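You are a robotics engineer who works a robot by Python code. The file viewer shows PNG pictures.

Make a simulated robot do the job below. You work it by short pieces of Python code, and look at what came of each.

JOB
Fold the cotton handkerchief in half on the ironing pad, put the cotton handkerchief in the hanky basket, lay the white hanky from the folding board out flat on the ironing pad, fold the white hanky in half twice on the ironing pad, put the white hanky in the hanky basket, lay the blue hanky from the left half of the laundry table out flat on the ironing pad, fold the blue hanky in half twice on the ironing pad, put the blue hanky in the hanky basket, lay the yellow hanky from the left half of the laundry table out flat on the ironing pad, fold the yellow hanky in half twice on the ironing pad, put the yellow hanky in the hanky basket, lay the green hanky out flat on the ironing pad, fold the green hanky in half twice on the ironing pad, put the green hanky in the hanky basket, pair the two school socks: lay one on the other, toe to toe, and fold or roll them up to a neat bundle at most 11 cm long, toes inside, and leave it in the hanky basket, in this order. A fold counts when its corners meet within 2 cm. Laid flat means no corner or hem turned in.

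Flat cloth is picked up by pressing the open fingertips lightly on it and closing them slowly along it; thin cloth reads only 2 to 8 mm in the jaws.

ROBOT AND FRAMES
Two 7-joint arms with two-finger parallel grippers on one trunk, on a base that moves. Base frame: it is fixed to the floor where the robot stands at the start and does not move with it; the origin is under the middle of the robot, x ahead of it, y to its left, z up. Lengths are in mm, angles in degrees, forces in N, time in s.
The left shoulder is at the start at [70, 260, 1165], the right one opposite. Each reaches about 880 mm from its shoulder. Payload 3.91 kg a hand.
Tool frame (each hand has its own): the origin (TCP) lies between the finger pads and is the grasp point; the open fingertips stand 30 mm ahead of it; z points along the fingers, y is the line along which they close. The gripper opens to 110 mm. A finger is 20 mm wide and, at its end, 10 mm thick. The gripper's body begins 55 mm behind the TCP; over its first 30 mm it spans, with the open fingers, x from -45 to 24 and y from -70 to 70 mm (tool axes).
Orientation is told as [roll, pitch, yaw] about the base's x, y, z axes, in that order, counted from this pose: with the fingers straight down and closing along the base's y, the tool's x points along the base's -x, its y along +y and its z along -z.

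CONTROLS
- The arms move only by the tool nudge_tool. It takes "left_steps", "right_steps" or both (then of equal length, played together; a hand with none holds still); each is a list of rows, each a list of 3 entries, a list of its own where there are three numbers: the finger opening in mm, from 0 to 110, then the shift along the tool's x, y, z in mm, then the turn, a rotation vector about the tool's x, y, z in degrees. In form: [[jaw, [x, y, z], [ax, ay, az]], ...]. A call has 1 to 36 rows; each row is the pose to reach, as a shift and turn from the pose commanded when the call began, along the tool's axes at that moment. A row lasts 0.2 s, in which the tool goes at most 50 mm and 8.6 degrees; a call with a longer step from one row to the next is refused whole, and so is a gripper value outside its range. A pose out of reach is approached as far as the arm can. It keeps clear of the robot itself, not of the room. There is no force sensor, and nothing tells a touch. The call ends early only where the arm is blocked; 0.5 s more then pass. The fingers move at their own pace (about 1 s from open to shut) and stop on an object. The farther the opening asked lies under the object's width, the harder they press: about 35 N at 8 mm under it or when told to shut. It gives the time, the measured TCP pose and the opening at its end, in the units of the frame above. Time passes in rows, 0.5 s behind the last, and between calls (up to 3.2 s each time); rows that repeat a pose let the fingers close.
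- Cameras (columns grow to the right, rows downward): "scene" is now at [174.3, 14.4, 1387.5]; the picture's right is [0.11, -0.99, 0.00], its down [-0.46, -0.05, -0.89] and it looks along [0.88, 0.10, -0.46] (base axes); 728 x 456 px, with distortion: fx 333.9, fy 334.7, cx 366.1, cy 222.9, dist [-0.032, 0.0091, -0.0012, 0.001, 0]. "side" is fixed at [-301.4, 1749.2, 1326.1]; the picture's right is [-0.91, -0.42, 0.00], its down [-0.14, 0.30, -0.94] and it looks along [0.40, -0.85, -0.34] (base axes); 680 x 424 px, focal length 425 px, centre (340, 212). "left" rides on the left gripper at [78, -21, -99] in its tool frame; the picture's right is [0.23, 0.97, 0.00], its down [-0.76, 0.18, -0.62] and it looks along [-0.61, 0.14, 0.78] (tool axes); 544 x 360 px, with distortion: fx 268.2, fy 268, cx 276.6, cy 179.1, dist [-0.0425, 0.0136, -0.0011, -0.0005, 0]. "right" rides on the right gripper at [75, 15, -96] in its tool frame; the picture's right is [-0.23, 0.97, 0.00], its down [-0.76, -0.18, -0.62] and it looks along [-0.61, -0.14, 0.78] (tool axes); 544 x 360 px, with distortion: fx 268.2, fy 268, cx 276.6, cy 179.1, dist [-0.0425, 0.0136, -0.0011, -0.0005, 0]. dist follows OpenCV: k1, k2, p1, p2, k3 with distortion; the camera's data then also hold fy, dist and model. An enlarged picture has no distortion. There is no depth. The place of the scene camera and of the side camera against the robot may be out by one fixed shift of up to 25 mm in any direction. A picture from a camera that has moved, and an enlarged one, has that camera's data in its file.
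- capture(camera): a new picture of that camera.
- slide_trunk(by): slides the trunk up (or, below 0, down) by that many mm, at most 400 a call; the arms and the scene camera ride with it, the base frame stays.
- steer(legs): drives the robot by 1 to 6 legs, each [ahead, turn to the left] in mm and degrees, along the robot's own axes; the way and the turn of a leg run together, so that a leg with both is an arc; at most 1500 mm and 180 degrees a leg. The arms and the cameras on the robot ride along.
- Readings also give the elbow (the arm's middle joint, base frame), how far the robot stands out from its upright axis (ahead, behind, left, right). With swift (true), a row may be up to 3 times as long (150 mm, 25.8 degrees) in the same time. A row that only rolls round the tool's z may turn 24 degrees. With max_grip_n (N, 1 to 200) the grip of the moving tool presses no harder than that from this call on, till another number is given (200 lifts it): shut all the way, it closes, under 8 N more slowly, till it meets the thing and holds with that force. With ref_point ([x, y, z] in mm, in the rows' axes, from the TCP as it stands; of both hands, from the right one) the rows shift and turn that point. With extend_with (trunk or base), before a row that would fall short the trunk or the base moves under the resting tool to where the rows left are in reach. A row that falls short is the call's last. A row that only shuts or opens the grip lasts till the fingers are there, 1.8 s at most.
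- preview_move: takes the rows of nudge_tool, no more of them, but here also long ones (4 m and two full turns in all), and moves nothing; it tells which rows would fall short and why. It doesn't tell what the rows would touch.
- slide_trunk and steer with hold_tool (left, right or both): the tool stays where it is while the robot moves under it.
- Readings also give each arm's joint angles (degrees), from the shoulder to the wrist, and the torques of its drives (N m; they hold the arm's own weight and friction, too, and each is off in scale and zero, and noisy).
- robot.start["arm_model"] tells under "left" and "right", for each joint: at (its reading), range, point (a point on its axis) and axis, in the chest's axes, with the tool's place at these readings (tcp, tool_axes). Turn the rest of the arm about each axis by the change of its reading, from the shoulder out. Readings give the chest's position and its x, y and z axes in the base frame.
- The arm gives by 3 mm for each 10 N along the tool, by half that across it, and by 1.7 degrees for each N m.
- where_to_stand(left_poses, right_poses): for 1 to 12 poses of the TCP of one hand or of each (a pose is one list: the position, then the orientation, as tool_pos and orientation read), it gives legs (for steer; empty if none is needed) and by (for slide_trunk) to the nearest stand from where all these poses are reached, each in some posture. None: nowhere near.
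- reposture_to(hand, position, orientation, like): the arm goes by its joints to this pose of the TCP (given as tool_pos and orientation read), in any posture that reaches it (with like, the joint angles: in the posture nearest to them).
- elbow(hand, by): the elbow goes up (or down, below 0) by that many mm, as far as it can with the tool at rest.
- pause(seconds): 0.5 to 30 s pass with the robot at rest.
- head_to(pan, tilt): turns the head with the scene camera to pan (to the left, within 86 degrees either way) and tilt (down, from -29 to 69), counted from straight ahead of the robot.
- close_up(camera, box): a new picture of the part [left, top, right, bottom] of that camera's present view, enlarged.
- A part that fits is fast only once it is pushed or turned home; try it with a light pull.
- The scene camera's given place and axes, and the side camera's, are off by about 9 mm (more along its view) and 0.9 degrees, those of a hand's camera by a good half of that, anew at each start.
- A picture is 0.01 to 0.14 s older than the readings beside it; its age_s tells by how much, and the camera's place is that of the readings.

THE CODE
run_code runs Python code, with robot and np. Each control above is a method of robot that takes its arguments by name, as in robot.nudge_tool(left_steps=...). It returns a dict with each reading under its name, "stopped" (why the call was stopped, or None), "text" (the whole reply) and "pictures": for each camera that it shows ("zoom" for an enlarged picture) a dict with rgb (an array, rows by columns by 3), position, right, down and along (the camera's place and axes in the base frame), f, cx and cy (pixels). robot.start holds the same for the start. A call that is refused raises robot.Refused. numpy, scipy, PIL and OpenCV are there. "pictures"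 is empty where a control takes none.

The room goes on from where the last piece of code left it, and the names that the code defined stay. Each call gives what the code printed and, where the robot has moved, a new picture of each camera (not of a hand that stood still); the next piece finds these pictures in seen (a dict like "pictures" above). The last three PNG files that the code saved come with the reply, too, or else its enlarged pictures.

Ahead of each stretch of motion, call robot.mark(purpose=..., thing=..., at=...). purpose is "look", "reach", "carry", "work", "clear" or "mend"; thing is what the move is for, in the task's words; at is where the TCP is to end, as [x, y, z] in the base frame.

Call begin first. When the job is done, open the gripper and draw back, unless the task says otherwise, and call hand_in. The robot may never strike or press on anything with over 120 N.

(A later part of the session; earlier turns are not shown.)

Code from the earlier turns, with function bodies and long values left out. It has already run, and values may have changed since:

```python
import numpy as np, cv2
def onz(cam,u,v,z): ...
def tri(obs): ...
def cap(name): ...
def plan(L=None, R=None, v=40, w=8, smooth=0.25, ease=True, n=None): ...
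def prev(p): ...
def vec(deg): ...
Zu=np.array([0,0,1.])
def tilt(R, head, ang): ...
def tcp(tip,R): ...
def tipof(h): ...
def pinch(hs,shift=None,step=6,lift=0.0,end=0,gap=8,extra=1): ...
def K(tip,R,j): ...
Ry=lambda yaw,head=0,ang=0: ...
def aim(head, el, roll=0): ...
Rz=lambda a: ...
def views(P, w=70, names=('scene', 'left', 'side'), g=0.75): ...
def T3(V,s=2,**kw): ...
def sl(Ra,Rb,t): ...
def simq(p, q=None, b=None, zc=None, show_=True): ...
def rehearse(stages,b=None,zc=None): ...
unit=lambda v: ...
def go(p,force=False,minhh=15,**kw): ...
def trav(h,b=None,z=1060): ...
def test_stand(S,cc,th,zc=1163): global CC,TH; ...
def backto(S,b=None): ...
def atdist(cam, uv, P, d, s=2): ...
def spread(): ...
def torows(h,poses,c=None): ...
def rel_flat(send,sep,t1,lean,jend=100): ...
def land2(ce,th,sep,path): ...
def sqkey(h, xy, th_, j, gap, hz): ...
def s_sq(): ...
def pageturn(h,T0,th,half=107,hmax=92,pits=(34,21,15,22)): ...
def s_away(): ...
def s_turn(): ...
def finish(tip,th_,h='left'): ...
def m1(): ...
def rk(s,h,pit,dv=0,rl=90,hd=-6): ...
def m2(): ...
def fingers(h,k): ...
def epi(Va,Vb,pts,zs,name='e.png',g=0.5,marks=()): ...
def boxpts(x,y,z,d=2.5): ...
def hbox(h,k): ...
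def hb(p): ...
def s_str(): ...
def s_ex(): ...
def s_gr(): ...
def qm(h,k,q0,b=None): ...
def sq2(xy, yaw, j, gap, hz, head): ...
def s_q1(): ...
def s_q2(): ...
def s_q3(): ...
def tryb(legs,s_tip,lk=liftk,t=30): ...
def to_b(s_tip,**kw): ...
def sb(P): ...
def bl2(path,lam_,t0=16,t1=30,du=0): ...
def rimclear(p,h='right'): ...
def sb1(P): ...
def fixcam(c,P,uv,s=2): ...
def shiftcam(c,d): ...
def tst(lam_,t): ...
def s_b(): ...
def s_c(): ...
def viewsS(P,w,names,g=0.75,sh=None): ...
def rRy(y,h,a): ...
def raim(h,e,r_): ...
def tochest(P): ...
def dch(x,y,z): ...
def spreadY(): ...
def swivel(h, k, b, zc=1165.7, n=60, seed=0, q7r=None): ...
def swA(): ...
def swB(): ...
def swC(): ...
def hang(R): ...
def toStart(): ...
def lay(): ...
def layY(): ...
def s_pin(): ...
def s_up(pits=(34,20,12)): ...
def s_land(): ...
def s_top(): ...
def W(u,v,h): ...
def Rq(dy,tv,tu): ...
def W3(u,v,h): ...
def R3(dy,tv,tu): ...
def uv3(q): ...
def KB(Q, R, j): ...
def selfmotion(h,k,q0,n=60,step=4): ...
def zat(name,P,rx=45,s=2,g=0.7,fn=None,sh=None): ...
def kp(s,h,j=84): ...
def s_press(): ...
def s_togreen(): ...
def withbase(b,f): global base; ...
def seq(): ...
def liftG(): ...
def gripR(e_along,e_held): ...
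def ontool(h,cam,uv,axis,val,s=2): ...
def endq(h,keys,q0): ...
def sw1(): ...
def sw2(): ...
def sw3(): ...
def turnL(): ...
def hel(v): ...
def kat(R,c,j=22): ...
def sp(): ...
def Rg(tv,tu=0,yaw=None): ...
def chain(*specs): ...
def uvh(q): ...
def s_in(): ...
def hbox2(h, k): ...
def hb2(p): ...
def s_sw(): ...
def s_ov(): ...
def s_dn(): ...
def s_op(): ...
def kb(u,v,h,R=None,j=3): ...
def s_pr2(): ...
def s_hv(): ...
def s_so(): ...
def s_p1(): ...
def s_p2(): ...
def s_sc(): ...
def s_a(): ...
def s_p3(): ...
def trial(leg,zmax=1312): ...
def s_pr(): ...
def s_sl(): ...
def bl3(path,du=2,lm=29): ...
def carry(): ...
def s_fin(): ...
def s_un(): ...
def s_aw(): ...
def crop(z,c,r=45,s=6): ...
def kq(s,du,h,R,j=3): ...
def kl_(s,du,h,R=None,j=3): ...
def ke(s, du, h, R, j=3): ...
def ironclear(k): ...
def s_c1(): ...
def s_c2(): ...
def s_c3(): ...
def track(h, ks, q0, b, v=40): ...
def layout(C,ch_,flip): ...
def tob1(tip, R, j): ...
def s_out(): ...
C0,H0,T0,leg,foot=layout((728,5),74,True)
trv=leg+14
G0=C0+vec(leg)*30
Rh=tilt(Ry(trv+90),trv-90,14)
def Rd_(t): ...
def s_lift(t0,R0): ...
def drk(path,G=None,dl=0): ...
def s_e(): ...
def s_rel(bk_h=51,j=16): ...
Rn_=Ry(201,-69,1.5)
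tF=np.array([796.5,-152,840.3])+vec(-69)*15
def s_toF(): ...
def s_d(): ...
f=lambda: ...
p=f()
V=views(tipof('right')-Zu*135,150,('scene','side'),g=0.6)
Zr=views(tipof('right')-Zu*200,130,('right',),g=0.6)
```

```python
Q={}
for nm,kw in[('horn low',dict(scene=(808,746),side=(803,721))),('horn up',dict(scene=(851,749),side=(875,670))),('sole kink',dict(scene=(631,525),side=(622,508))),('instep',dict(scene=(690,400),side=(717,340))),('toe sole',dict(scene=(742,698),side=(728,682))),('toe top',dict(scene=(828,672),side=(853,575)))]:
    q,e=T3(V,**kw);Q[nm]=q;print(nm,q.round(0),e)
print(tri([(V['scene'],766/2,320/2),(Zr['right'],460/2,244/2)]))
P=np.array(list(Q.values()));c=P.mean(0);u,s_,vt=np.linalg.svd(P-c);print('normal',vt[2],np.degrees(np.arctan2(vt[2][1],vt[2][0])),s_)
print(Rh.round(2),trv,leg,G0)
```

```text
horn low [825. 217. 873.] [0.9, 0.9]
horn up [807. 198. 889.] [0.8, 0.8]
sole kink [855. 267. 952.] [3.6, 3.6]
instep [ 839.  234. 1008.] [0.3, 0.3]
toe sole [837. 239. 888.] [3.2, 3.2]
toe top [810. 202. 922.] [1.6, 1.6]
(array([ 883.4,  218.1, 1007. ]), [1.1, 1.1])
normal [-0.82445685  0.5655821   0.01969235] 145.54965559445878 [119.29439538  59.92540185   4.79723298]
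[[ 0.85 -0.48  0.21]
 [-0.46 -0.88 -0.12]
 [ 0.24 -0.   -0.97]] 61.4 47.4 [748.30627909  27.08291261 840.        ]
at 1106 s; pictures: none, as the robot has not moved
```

```python
Re2=aim(51,-48,90);tE=np.array([730,25,862.])
Ps=np.array([805,240,840.]);dv=unit(np.array([730,25,840.])-Ps)
def Rt(a,t,b_=0): return sl(Rz(a)@Rd_(t),Re2,b_)
def Rt2(a,t,b_=0): return sl(tilt(Rz(a)@Rd_(12),73,t),Re2,b_)
def dk(path,dl=0): return [K(Ps+dv*s+vec(163)*dl+Zu*h,Rt2(a,t,b_),0) for s,h,a,t,b_ in path]
for a0 in(-78,):
    st1=lambda:plan(R=dk([(0,257,a0,0,0)]),v=12,w=6)
    st2=lambda:plan(R=dk([(6,238,a0,2,0),(30,218,a0,5,0),(72,184,a0+10,10,0)]),v=16,w=6)
    st3=lambda:plan(R=dk([(105,150,-45,12,0),(140,115,-20,14,0.1)]),v=18,w=7)
    st4=lambda:plan(R=dk([(185,68,-4,22,0.45),(215,38,0,26,0.82),(228,24,0,28,1)]),v=18,w=7)
    rehearse([('turn',st1),('toe',st2),('heel',st3),('cuff',st4)])
_=prev(chain(st1,st2))
```

```text
turn 15 rows, hh 168
right {'wall': 382, 'back': 352, 'shelf': 175, 'top': 308, 'err': 38} end q [ 131.  -23. -147.   55.  -58.   61.  107.] elbow [ 557.   71. 1369.]
   right margin [39, 0, 0, 33, 2, 54, 65] err 38.2
toe 9 rows, hh 168
right {'wall': 366, 'back': 386, 'shelf': 228, 'top': 243, 'err': 34} end q [ 131.   -8. -134.   84.  -55.   34.  112.] elbow [ 600.   -7. 1389.]
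   right margin [39, 0, 0, 54, 25, 55, 60] err 33.6
heel 9 rows, hh 197
right {'wall': 314, 'back': 422, 'shelf': 287, 'top': 154, 'err': 0} end q [ 131.    9. -139.  119.  -36.   -7.   78.] elbow [ 635. -113. 1392.]
   right margin [38, 16, 8, 25, 30, 84, 61] err 0.2
cuff 9 rows, hh 283
right {'wall': 151, 'back': 460, 'shelf': 289, 'top': 36, 'err': 0} end q [ 111.   41. -145.  133.  -10.  -39.   26.] elbow [ 676. -309. 1244.]
   right margin [40, 33, 2, 11, 49, 76, 97] err 0.2
24 rows; right hand would fall short: row 6, 7, 8, 9, 10, 11, 12, 13, 14, 15, 16, 17, 18, 19 (row 6: the arm would meet the robot's body; short by 6.0 mm and 8.0 degrees; another posture of the arm reaches the last pose; with extend_with the robot looks for a place from which the rows are in reach)
at 1106 s; pictures: scene, side
```

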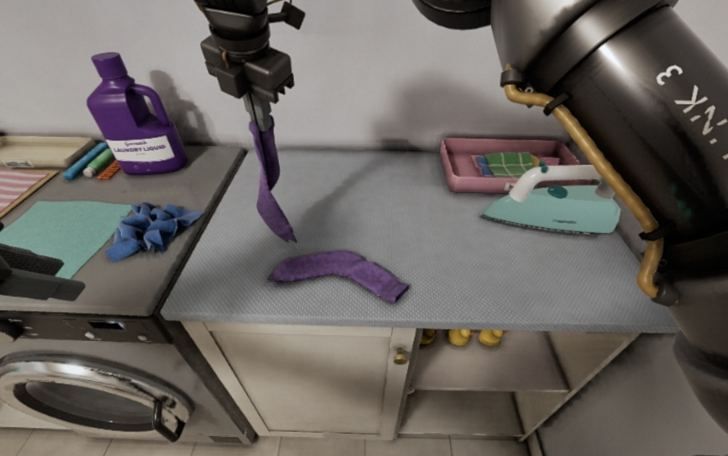

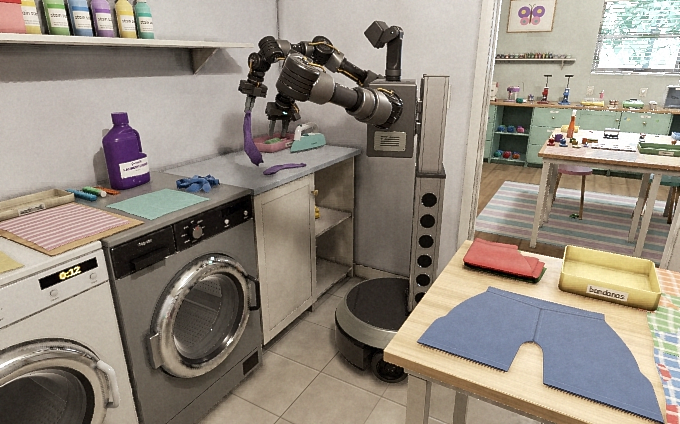

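```python
def Ryt(yaw,head,ang): return tilt(Ry(yaw),head,ang)
for yaw in(73,85):
  for head,ang in[(12,18),(0,15),(-10,14),(-20,14),(-30,10),(0,8),(0,0),(20,10),(40,12)]:
    p=plan(R=[K(Ps+Zu*257,Ryt(yaw,head,ang),0)],v=12,w=6)
    print(yaw,head,ang,end=' ');simq(p)
    r=robot.preview_move(right_steps=rows_('right',p['right'])) if 'rows_' in globals() else None
```

```text
73 12 18    right margin [45, 12, 24, 49, 0, 81, 73] err 0.3
73 0 15    right margin [45, 10, 23, 47, 0, 80, 78] err 0.2
73 -10 14    right margin [45, 6, 23, 43, 0, 78, 82] err 0.2
73 -20 14    right margin [45, 1, 17, 38, 0, 70, 86] err 0.2
73 -30 10    right margin [41, 0, 0, 32, 0, 52, 67] err 1.3
73 0 8    right margin [45, 3, 19, 35, 0, 66, 88] err 0.3
73 0 0    right margin [45, 0, 0, 29, 3, 43, 84] err 5.0
73 20 10    right margin [45, 9, 23, 41, 0, 79, 82] err 0.3
73 40 12    right margin [45, 11, 23, 44, 0, 80, 79] err 0.3
85 12 18    right margin [45, 12, 24, 50, 0, 81, 85] err 0.3
85 0 15    right margin [45, 10, 23, 47, 0, 80, 90] err 0.2
85 -10 14    right margin [45, 6, 23, 43, 0, 78, 94] err 0.3
85 -20 14    right margin [45, 1, 17, 38, 0, 70, 98] err 0.3
85 -30 10    right margin [41, 0, 0, 32, 0, 52, 79] err 1.3
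85 0 8    right margin [45, 3, 19, 35, 0, 66, 100] err 0.5
85 0 0    right margin [45, 0, 0, 30, 4, 43, 96] err 5.0
85 20 10    right margin [45, 10, 23, 42, 0, 80, 94] err 0.3
85 40 12    right margin [45, 12, 23, 46, 0, 80, 91] err 0.4
at 1106 s; pictures: none, as the robot has not moved
```

```python
for yaw,head,ang in[(73,0,15),(73,10,12),(73,12,18)]:
    Rs_=Ryt(yaw,head,ang)
    st1=lambda:plan(R=[K(Ps+Zu*260,Rs_,0)],v=12,w=6)
    _=prev(st1())
Rs_=Ryt(73,5,14)
st2=lambda:plan(R=[K(Ps+dv*6+Zu*238,Ryt(73,5,14),0),K(Ps+dv*30+Zu*218,Ryt(73,10,14),0),K(Ps+dv*72+Zu*184,Ryt(83,20,16),0)],v=16,w=6)
st3=lambda:plan(R=[K(Ps+dv*105+Zu*150,Ryt(104,28,22),0),K(Ps+dv*140+Zu*115,Ryt(127,36,28),0)],v=18,w=7)
st4=lambda:plan(R=[K(Ps+dv*185+Zu*68,sl(Ryt(127,36,28),Re2,0.55),0),K(Ps+dv*215+Zu*38,sl(Ryt(127,36,28),Re2,0.88),0),K(tE,Re2,0)],v=18,w=7)
rehearse([('turn',st1),('toe',st2),('heel',st3),('cuff',st4)]);_=prev(chain(st1,st2,st3,st4))
```

```text
14 rows; every row is in reach
15 rows; every row is in reach
15 rows; every row is in reach
turn 15 rows, hh 182
right {'wall': 379, 'back': 351, 'shelf': 175, 'top': 318, 'err': 0} end q [ 123.  -12. -113.   51.  -84.   30.   93.] elbow [ 608.   29. 1350.]
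   right margin [45, 11, 23, 46, 0, 80, 79] err 0.2
toe 9 rows, hh 180
right {'wall': 327, 'back': 396, 'shelf': 228, 'top': 242, 'err': 0} end q [ 117.    8. -104.   90.  -77.   11.  105.] elbow [ 672.  -90. 1325.]
   right margin [48, 12, 36, 52, 1, 87, 67] err 0.4
heel 8 rows, hh 215
right {'wall': 269, 'back': 424, 'shelf': 267, 'top': 153, 'err': 0} end q [ 112.   24. -109.  119.  -64.  -14.   73.] elbow [ 693. -192. 1287.]
   right margin [54, 33, 38, 25, 8, 101, 69] err 0.4
cuff 9 rows, hh 291
right {'wall': 97, 'back': 452, 'shelf': 278, 'top': 34, 'err': 0} end q [  89.   52. -110.  133.  -37.  -39.   26.] elbow [ 657. -361. 1150.]
   right margin [59, 49, 36, 11, 21, 76, 101] err 0.4
41 rows; every row is in reach
at 1106 s; pictures: scene, side
```

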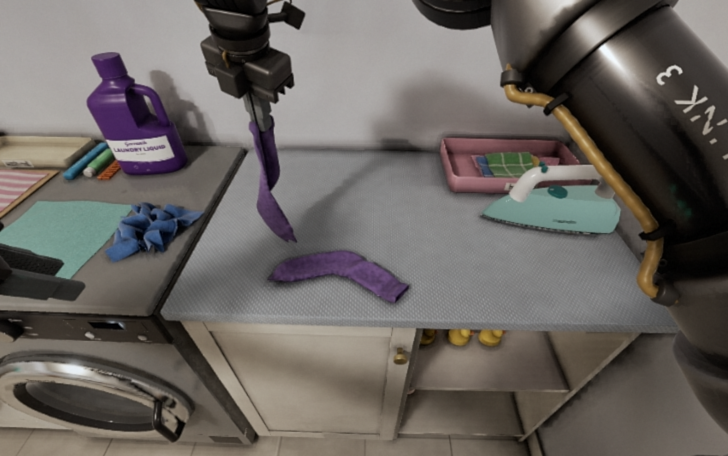

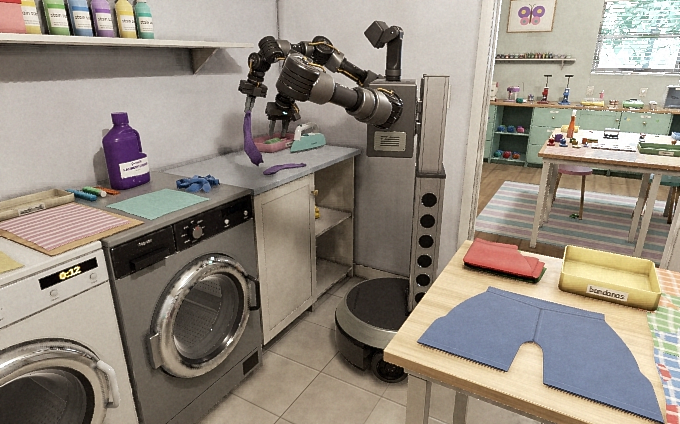

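```python
Rs_=Ryt(73,3,14)
go(plan(R=[K(Ps+Zu*263,Rs_,0)],v=12,w=6))
V=views(tipof('right')-Zu*150,150,('scene','side','left'),g=0.6)
```

```text
right {'wall': 379, 'back': 351, 'shelf': 175, 'top': 319, 'err': 0} end q [ 123.  -13. -114.   50.  -84.   31.   92.] elbow [ 604.   33. 1351.]
14 rows; every row is in reach
left [ 579.8  414.2 1085.6] [5.7, -29.6, -40.7] gap 38.2 err [-0.6 -0.5  0.5] 0.1 q [117, 53, -88, 134, -71, 8, 122] tq [17.15, -4.09, 7.22, -1.87] elb [337.0, 676.0, 1277.0]
right [ 796.6  239.1 1132.9] [-13.1, -4.8, 73.7] gap 3.4 err [-1.2 -0.5  0.8] 0.2 q [127, -13, -122, 57, -74, 39, 100] tq [21.67, 5.73, 2.63, -6.02] elb [594.0, 28.0, 1371.0]
t 1108.9 chest [199.0, 72.6, 1163.3]
at 1110 s; pictures: scene, right, side, v_scene.png, v_side.png, v_left.png
```

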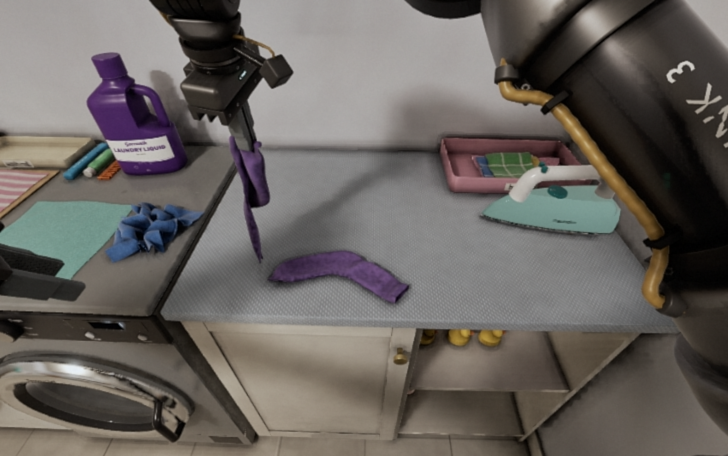

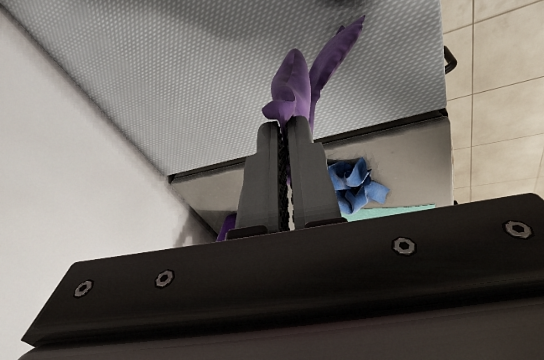

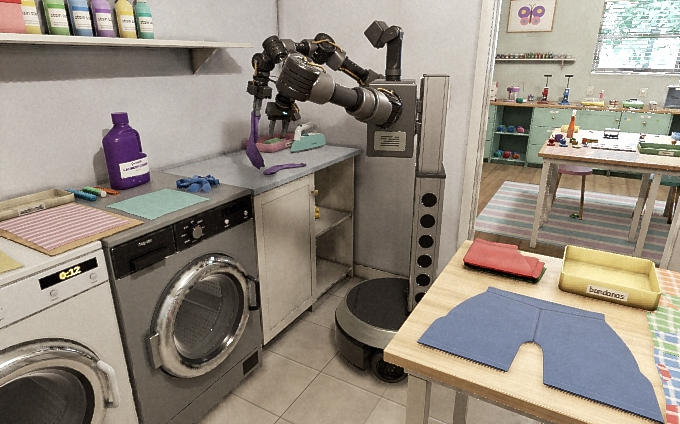

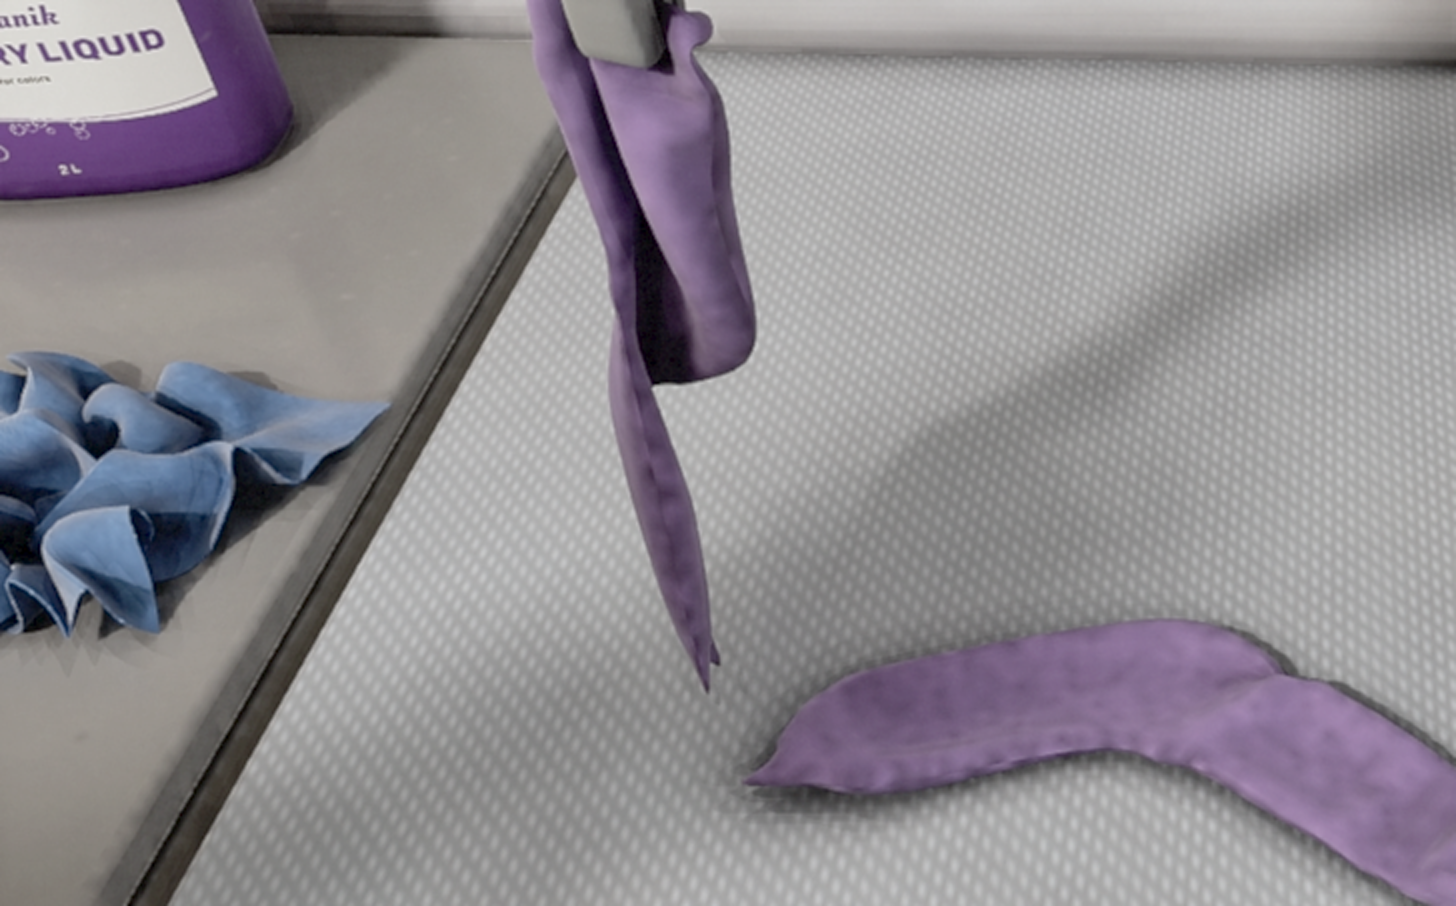

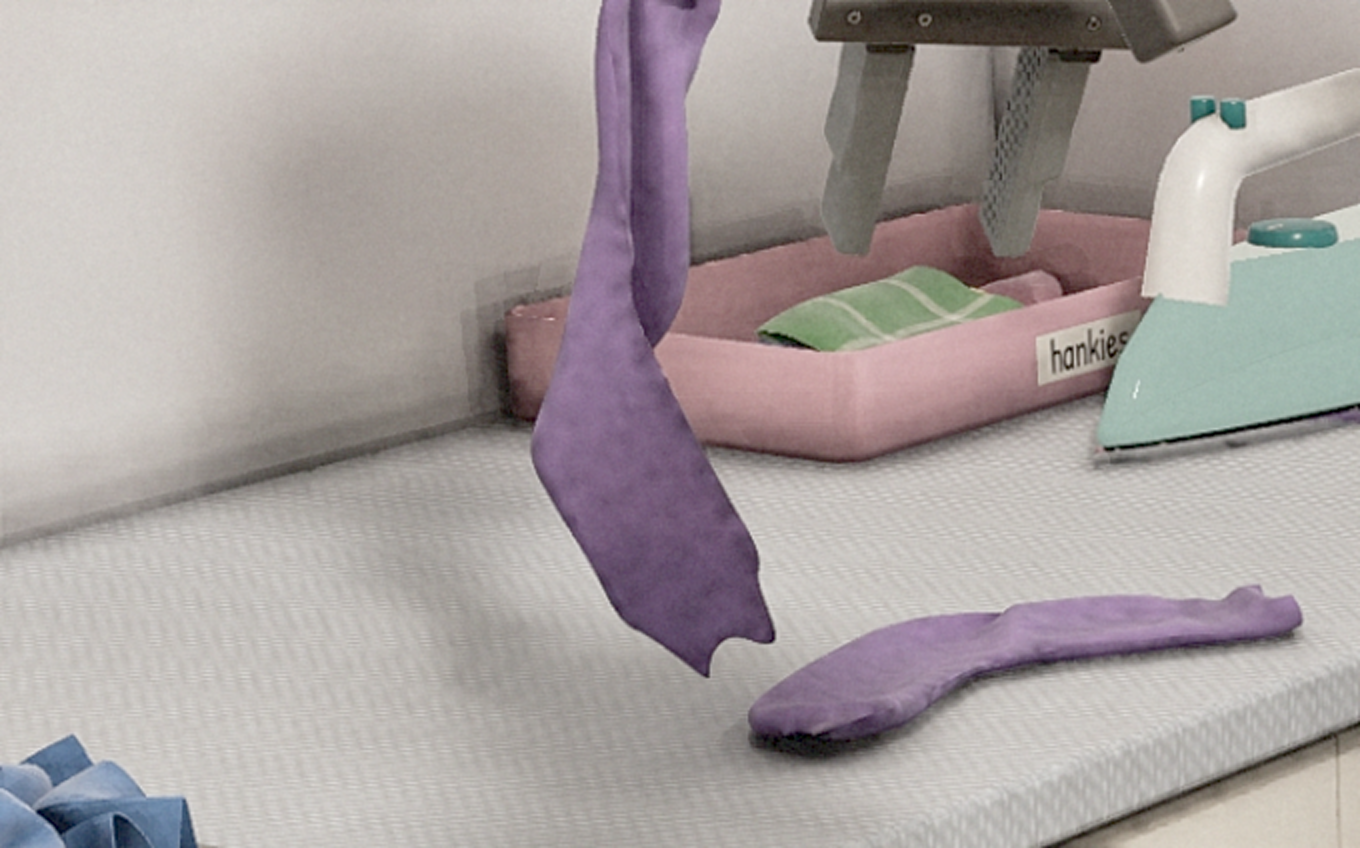

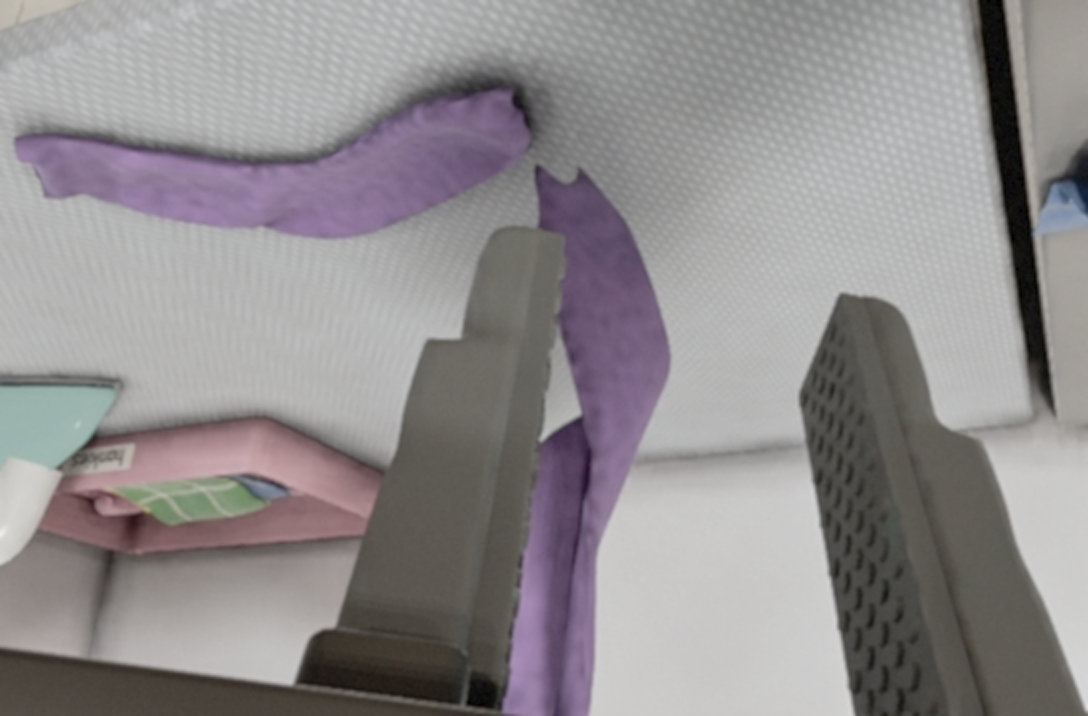

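```python
Q={}
for nm,kw in[('horn low',dict(scene=(718,663),side=(707,677),left=(581,169))),('horn up',dict(scene=(708,691),side=(773,640),left=(538,167))),('sole kink',dict(scene=(611,400),side=(532,445),left=(670,355))),('instep',dict(scene=(622,300),side=(631,270))),('heel',dict(scene=(754,320),side=(686,280))),('N near horn',dict(scene=(745,782),side=(820,731),left=(514,92)))]:
    q,e=T3(V,**kw);Q[nm]=q;print(nm,q.round(0),e)
V=views(tipof('right')-Zu*150,150,('scene','side','left'),g=0.6)
```

```text
horn low [790. 260. 871.] [0.5, 1.1, 1.3]
horn up [764. 256. 886.] [0.3, 0.7, 0.8]
sole kink [834. 286. 951.] [2.0, 2.8, 4.7]
instep [ 808.  264. 1012.] [1.2, 1.2]
heel [ 811.  227. 1001.] [0.2, 0.2]
N near horn [753. 248. 853.] [0.7, 1.1, 1.7]
at 1110 s; pictures: v_scene.png, v_side.png, v_left.png
```

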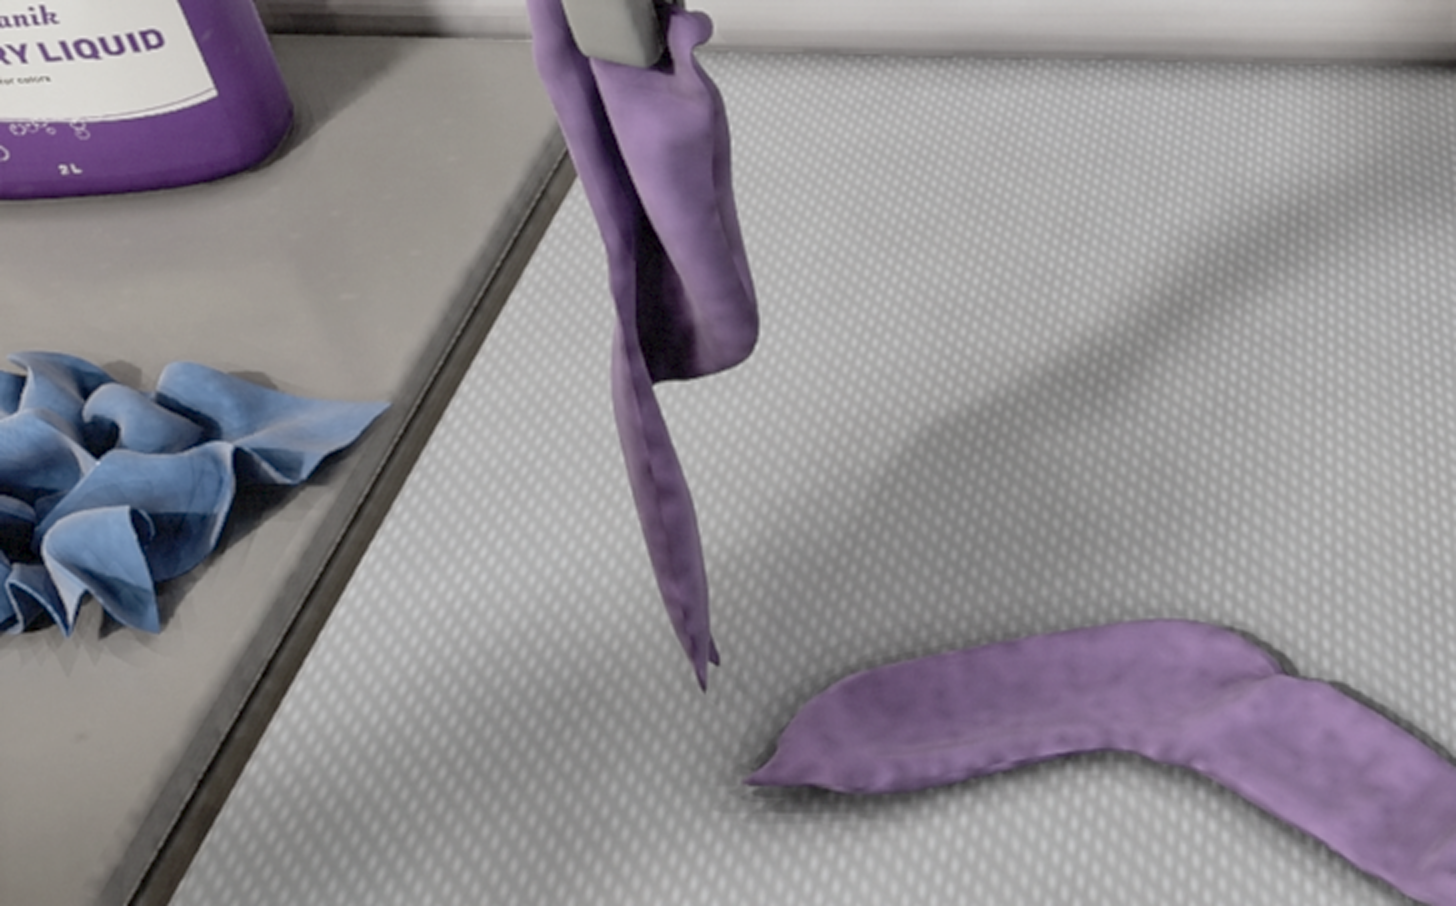

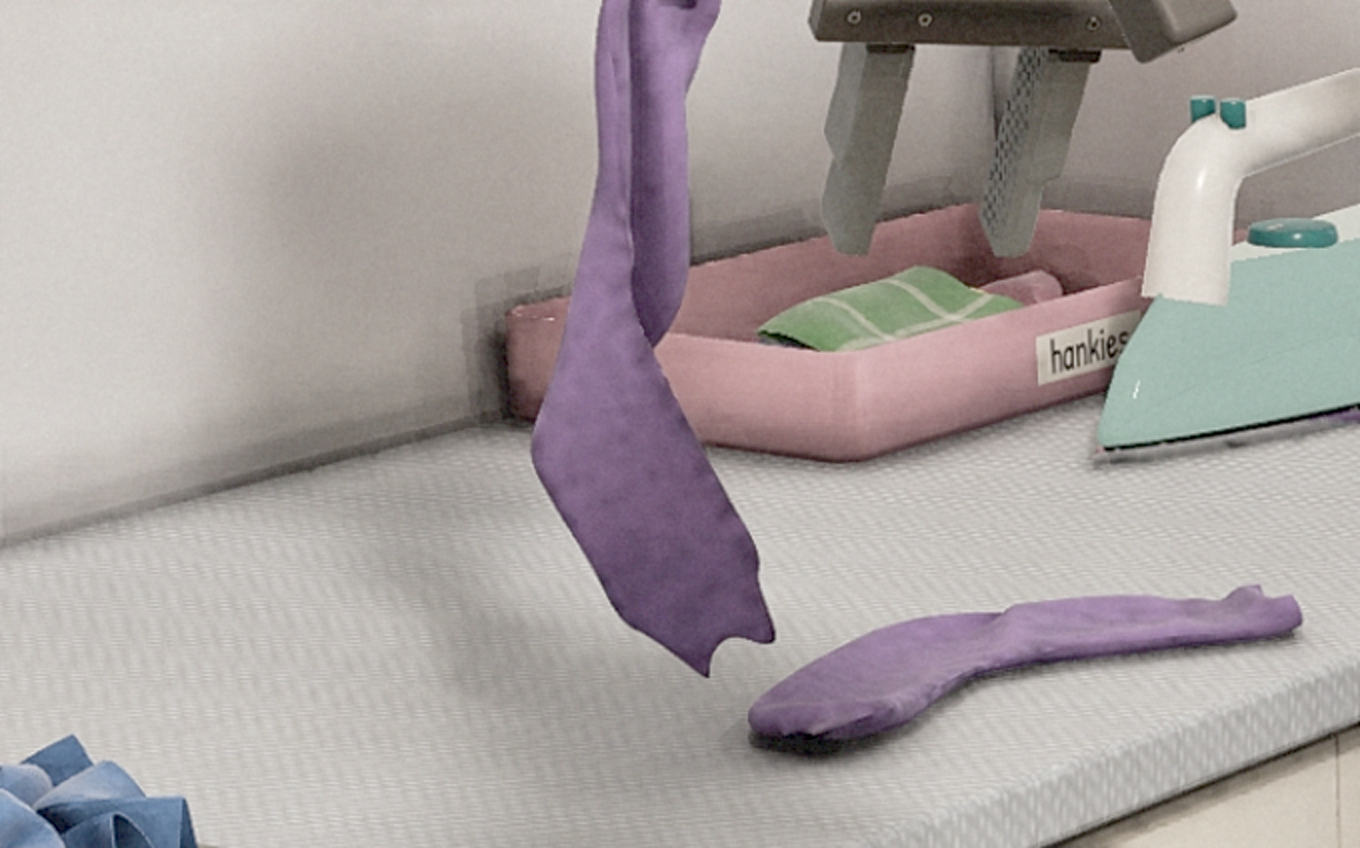

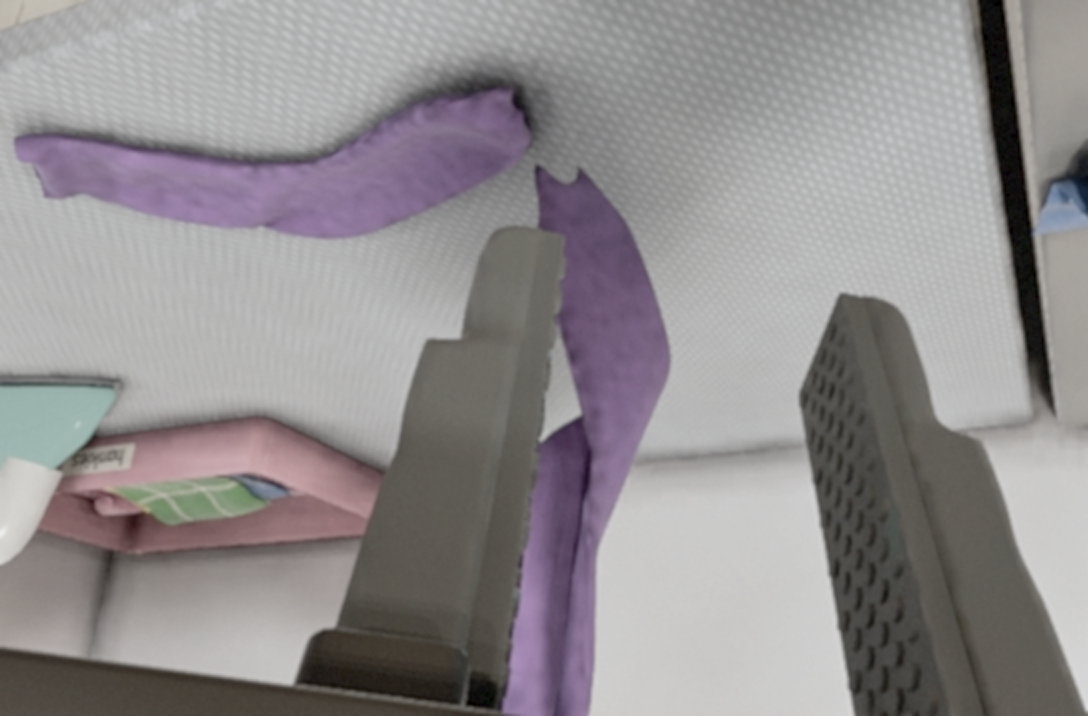

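```python
st2=lambda:plan(R=[K((803,245,1070),Ryt(71,3,14),0),K((789,203,1057),Ryt(71,0,14),0),K((770,163,1024),Ryt(84,-3,16),0)],v=14,w=6)
rehearse([('toe',st2)])
go(st2())
V=views(np.array([785,190,910.]),140,('scene','side','left'),g=0.6)
```

```text
toe 11 rows, hh 173
right {'wall': 341, 'back': 396, 'shelf': 227, 'top': 242, 'err': 0} end q [ 124.    3. -116.   92.  -70.   18.  109.] elbow [ 643.  -61. 1366.]
   right margin [43, 10, 25, 52, 11, 77, 61] err 0.5
right {'wall': 341, 'back': 396, 'shelf': 227, 'top': 242, 'err': 0} end q [ 124.    3. -116.   92.  -70.   18.  109.] elbow [ 643.  -61. 1366.]
11 rows; every row is in reach
left [ 579.5  414.5 1085.5] [5.7, -29.6, -40.7] gap 38.2 err [-0.9 -0.2  0.4] 0.1 q [117, 53, -88, 134, -71, 8, 122] tq [17.06, -4.44, 7.37, -2.08] elb [337.0, 676.0, 1278.0]
right [ 760.8  163.  1053.7] [-16.1, -1.0, 84.0] gap 3.4 err [-0.9 -0.4  0.9] 0.2 q [126, 2, -119, 93, -66, 19, 110] tq [20.84, 2.54, 5.08, -4.85] elb [635.1, -60.0, 1375.0]
t 1113.0 chest [198.6, 72.9, 1163.4]
at 1113 s; pictures: scene, right, side, v_scene.png, v_side.png, v_left.png
```

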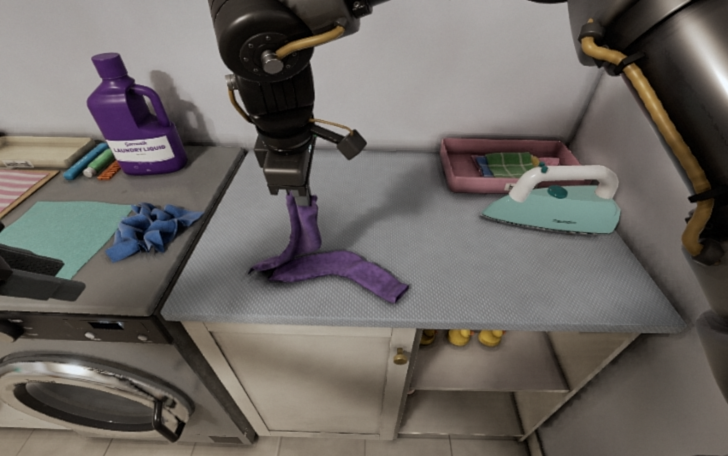

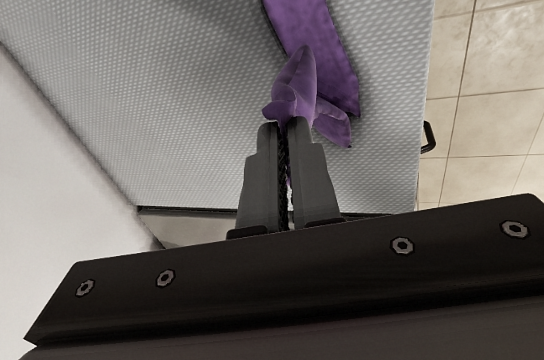

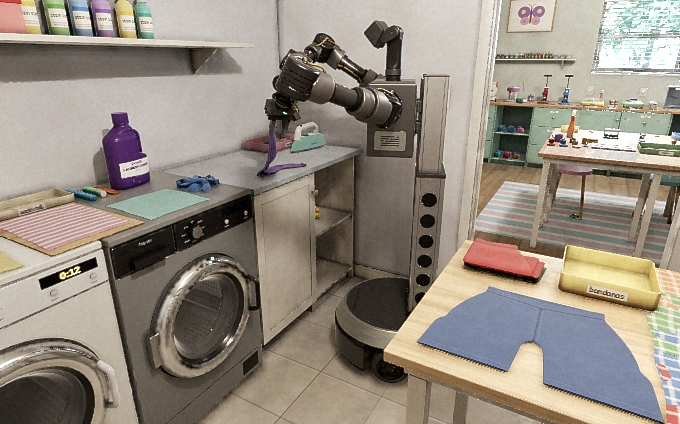

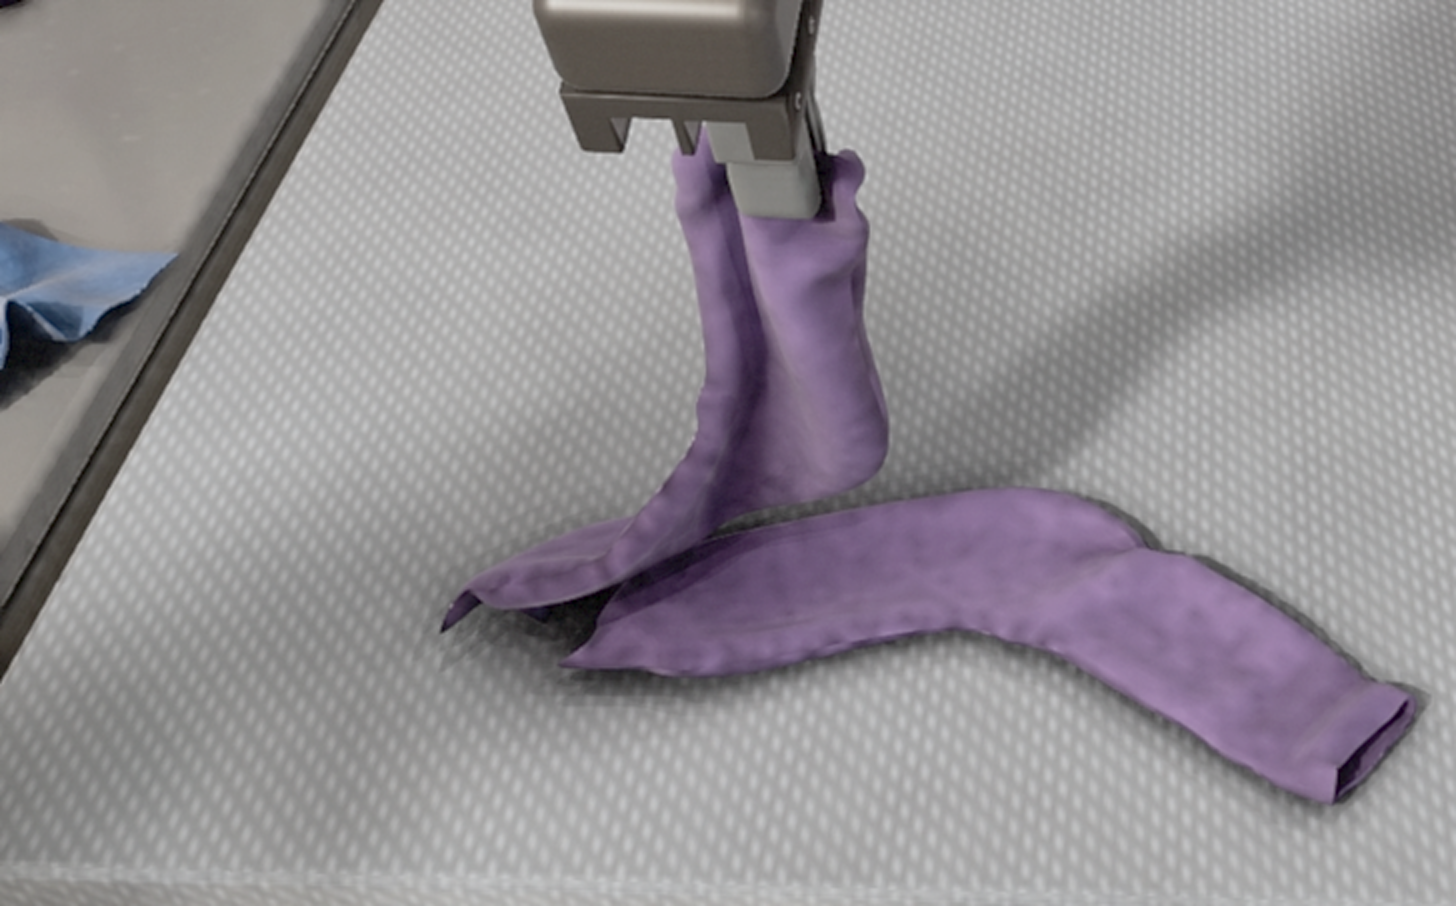

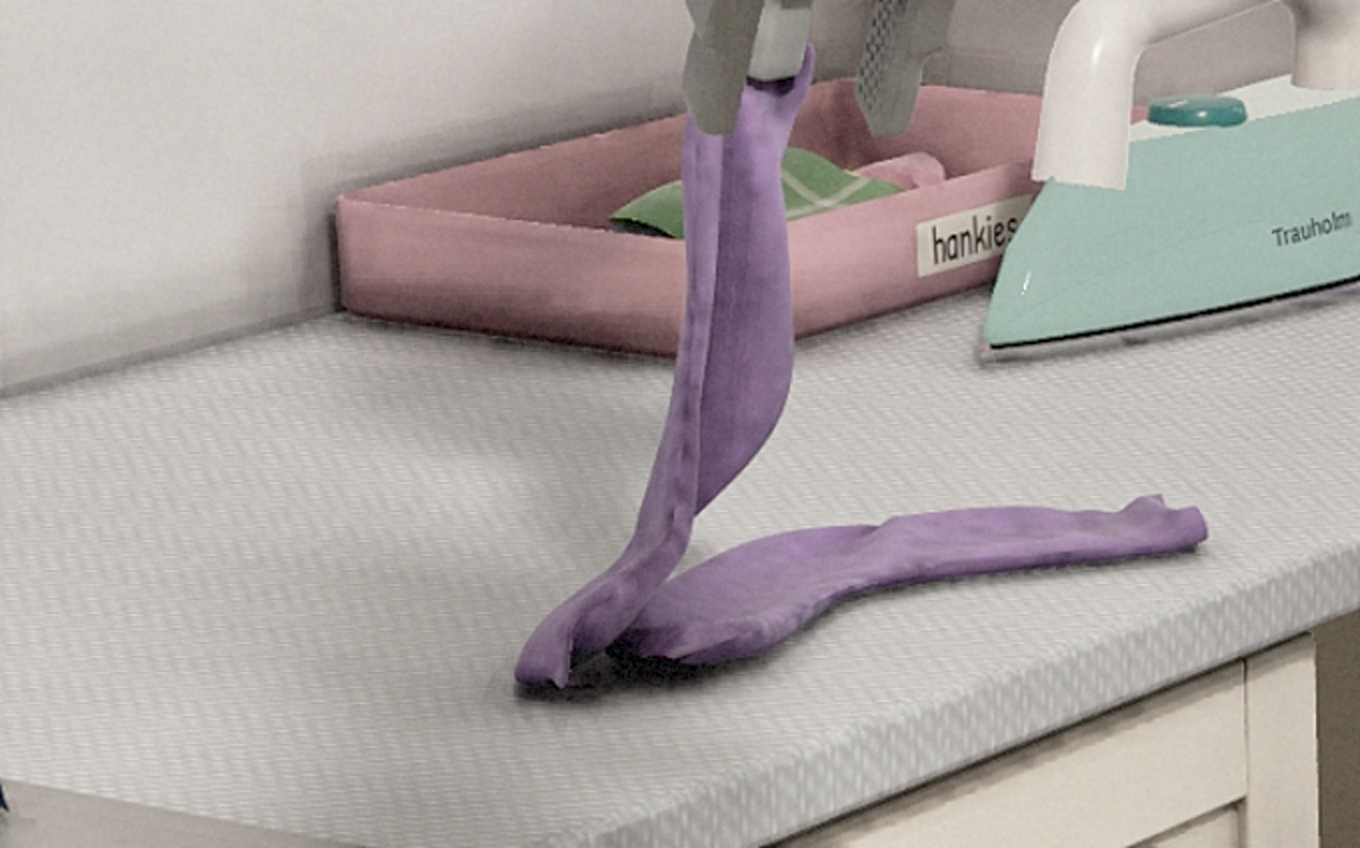

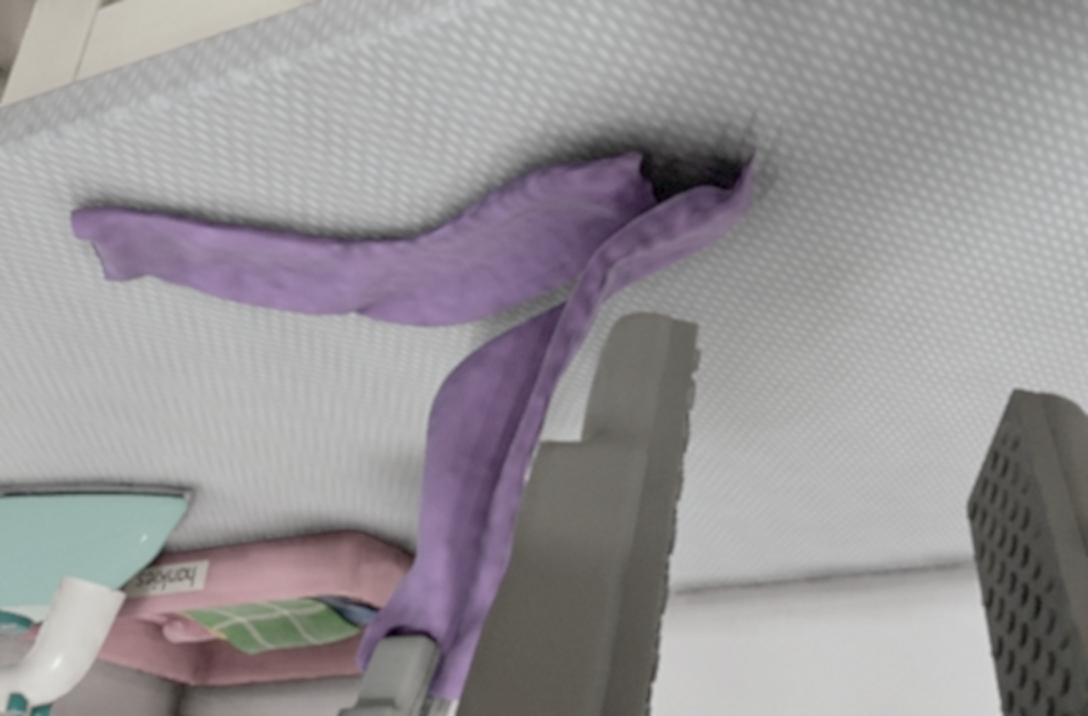

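```python
Q={}
for nm,kw in[('near horn tip',dict(scene=(441,632),side=(557,686),left=(755,147))),('far horn tip',dict(scene=(544,620),side=(580,672))),('toe top',dict(scene=(615,562),side=(625,578),left=(596,262))),('instep',dict(scene=(700,400),side=(688,400))),('heel',dict(scene=(886,435),side=(790,385),left=(437,395))),('N near horn',dict(scene=(560,664),side=(680,656),left=(640,155)))]:
    q,e=T3(V,**kw);Q[nm]=q;print(nm,q.round(0),e)
print(onz(V['side'],515/2,678/2,844), onz(V['scene'],540/2,545/2,848),onz(V['scene'],630/2,519/2,856))
print(tipof('right'))
```

```text
near horn tip [769. 288. 850.] [1.0, 1.6, 2.1]
far horn tip [780. 260. 845.] [2.5, 2.5]
toe top [776. 227. 875.] [4.5, 9.3, 11.5]
instep [783. 197. 926.] [6.0, 6.0]
heel [777. 143. 919.] [3.5, 2.3, 1.4]
N near horn [752. 248. 853.] [0.4, 0.8, 0.9]
[801.91441824 267.74560294 844.        ] [806.44719792 264.72449276 848.        ] [809.16939087 234.36274571 856.        ]
[ 770.  163. 1024.]
at 1113 s; pictures: none, as the robot has not moved
```

```python
st3=lambda:plan(R=[K((757,126,1010),Ryt(110,0,19),0),K((747,100,988),Ryt(140,8,25),0)],v=12,w=7)
rehearse([('heel',st3)])
go(st3())
V=views(np.array([785,170,895.]),140,('scene','side','left'),g=0.6)
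```

```text
heel 10 rows, hh 203
right {'wall': 316, 'back': 437, 'shelf': 304, 'top': 188, 'err': 0} end q [ 129.    9. -125.  118.  -58.   -1.   69.] elbow [ 638. -110. 1389.]
   right margin [41, 25, 22, 26, 18, 96, 65] err 0.4
right {'wall': 316, 'back': 437, 'shelf': 304, 'top': 188, 'err': 0} end q [ 129.    9. -125.  118.  -58.   -1.   69.] elbow [ 638. -110. 1389.]
10 rows; every row is in reach
left [ 579.7  414.5 1085.5] [5.7, -29.6, -40.7] gap 38.2 err [-0.7 -0.2  0.4] 0.1 q [117, 53, -88, 134, -71, 8, 122] tq [16.99, -3.7, 6.75, -2.46] elb [337.0, 675.0, 1277.0]
right [ 733.6   98.2 1015.5] [-19.1, 16.6, 137.1] gap 3.4 err [-0.8 -0.   0.3] 0.2 q [130, 9, -125, 118, -58, -1, 70] tq [18.74, 1.05, 4.33, -3.78] elb [636.0, -110.0, 1390.0]
t 1115.6 chest [198.8, 72.9, 1162.7]
at 1116 s; pictures: scene, right, side, v_scene.png, v_side.png, v_left.png
```

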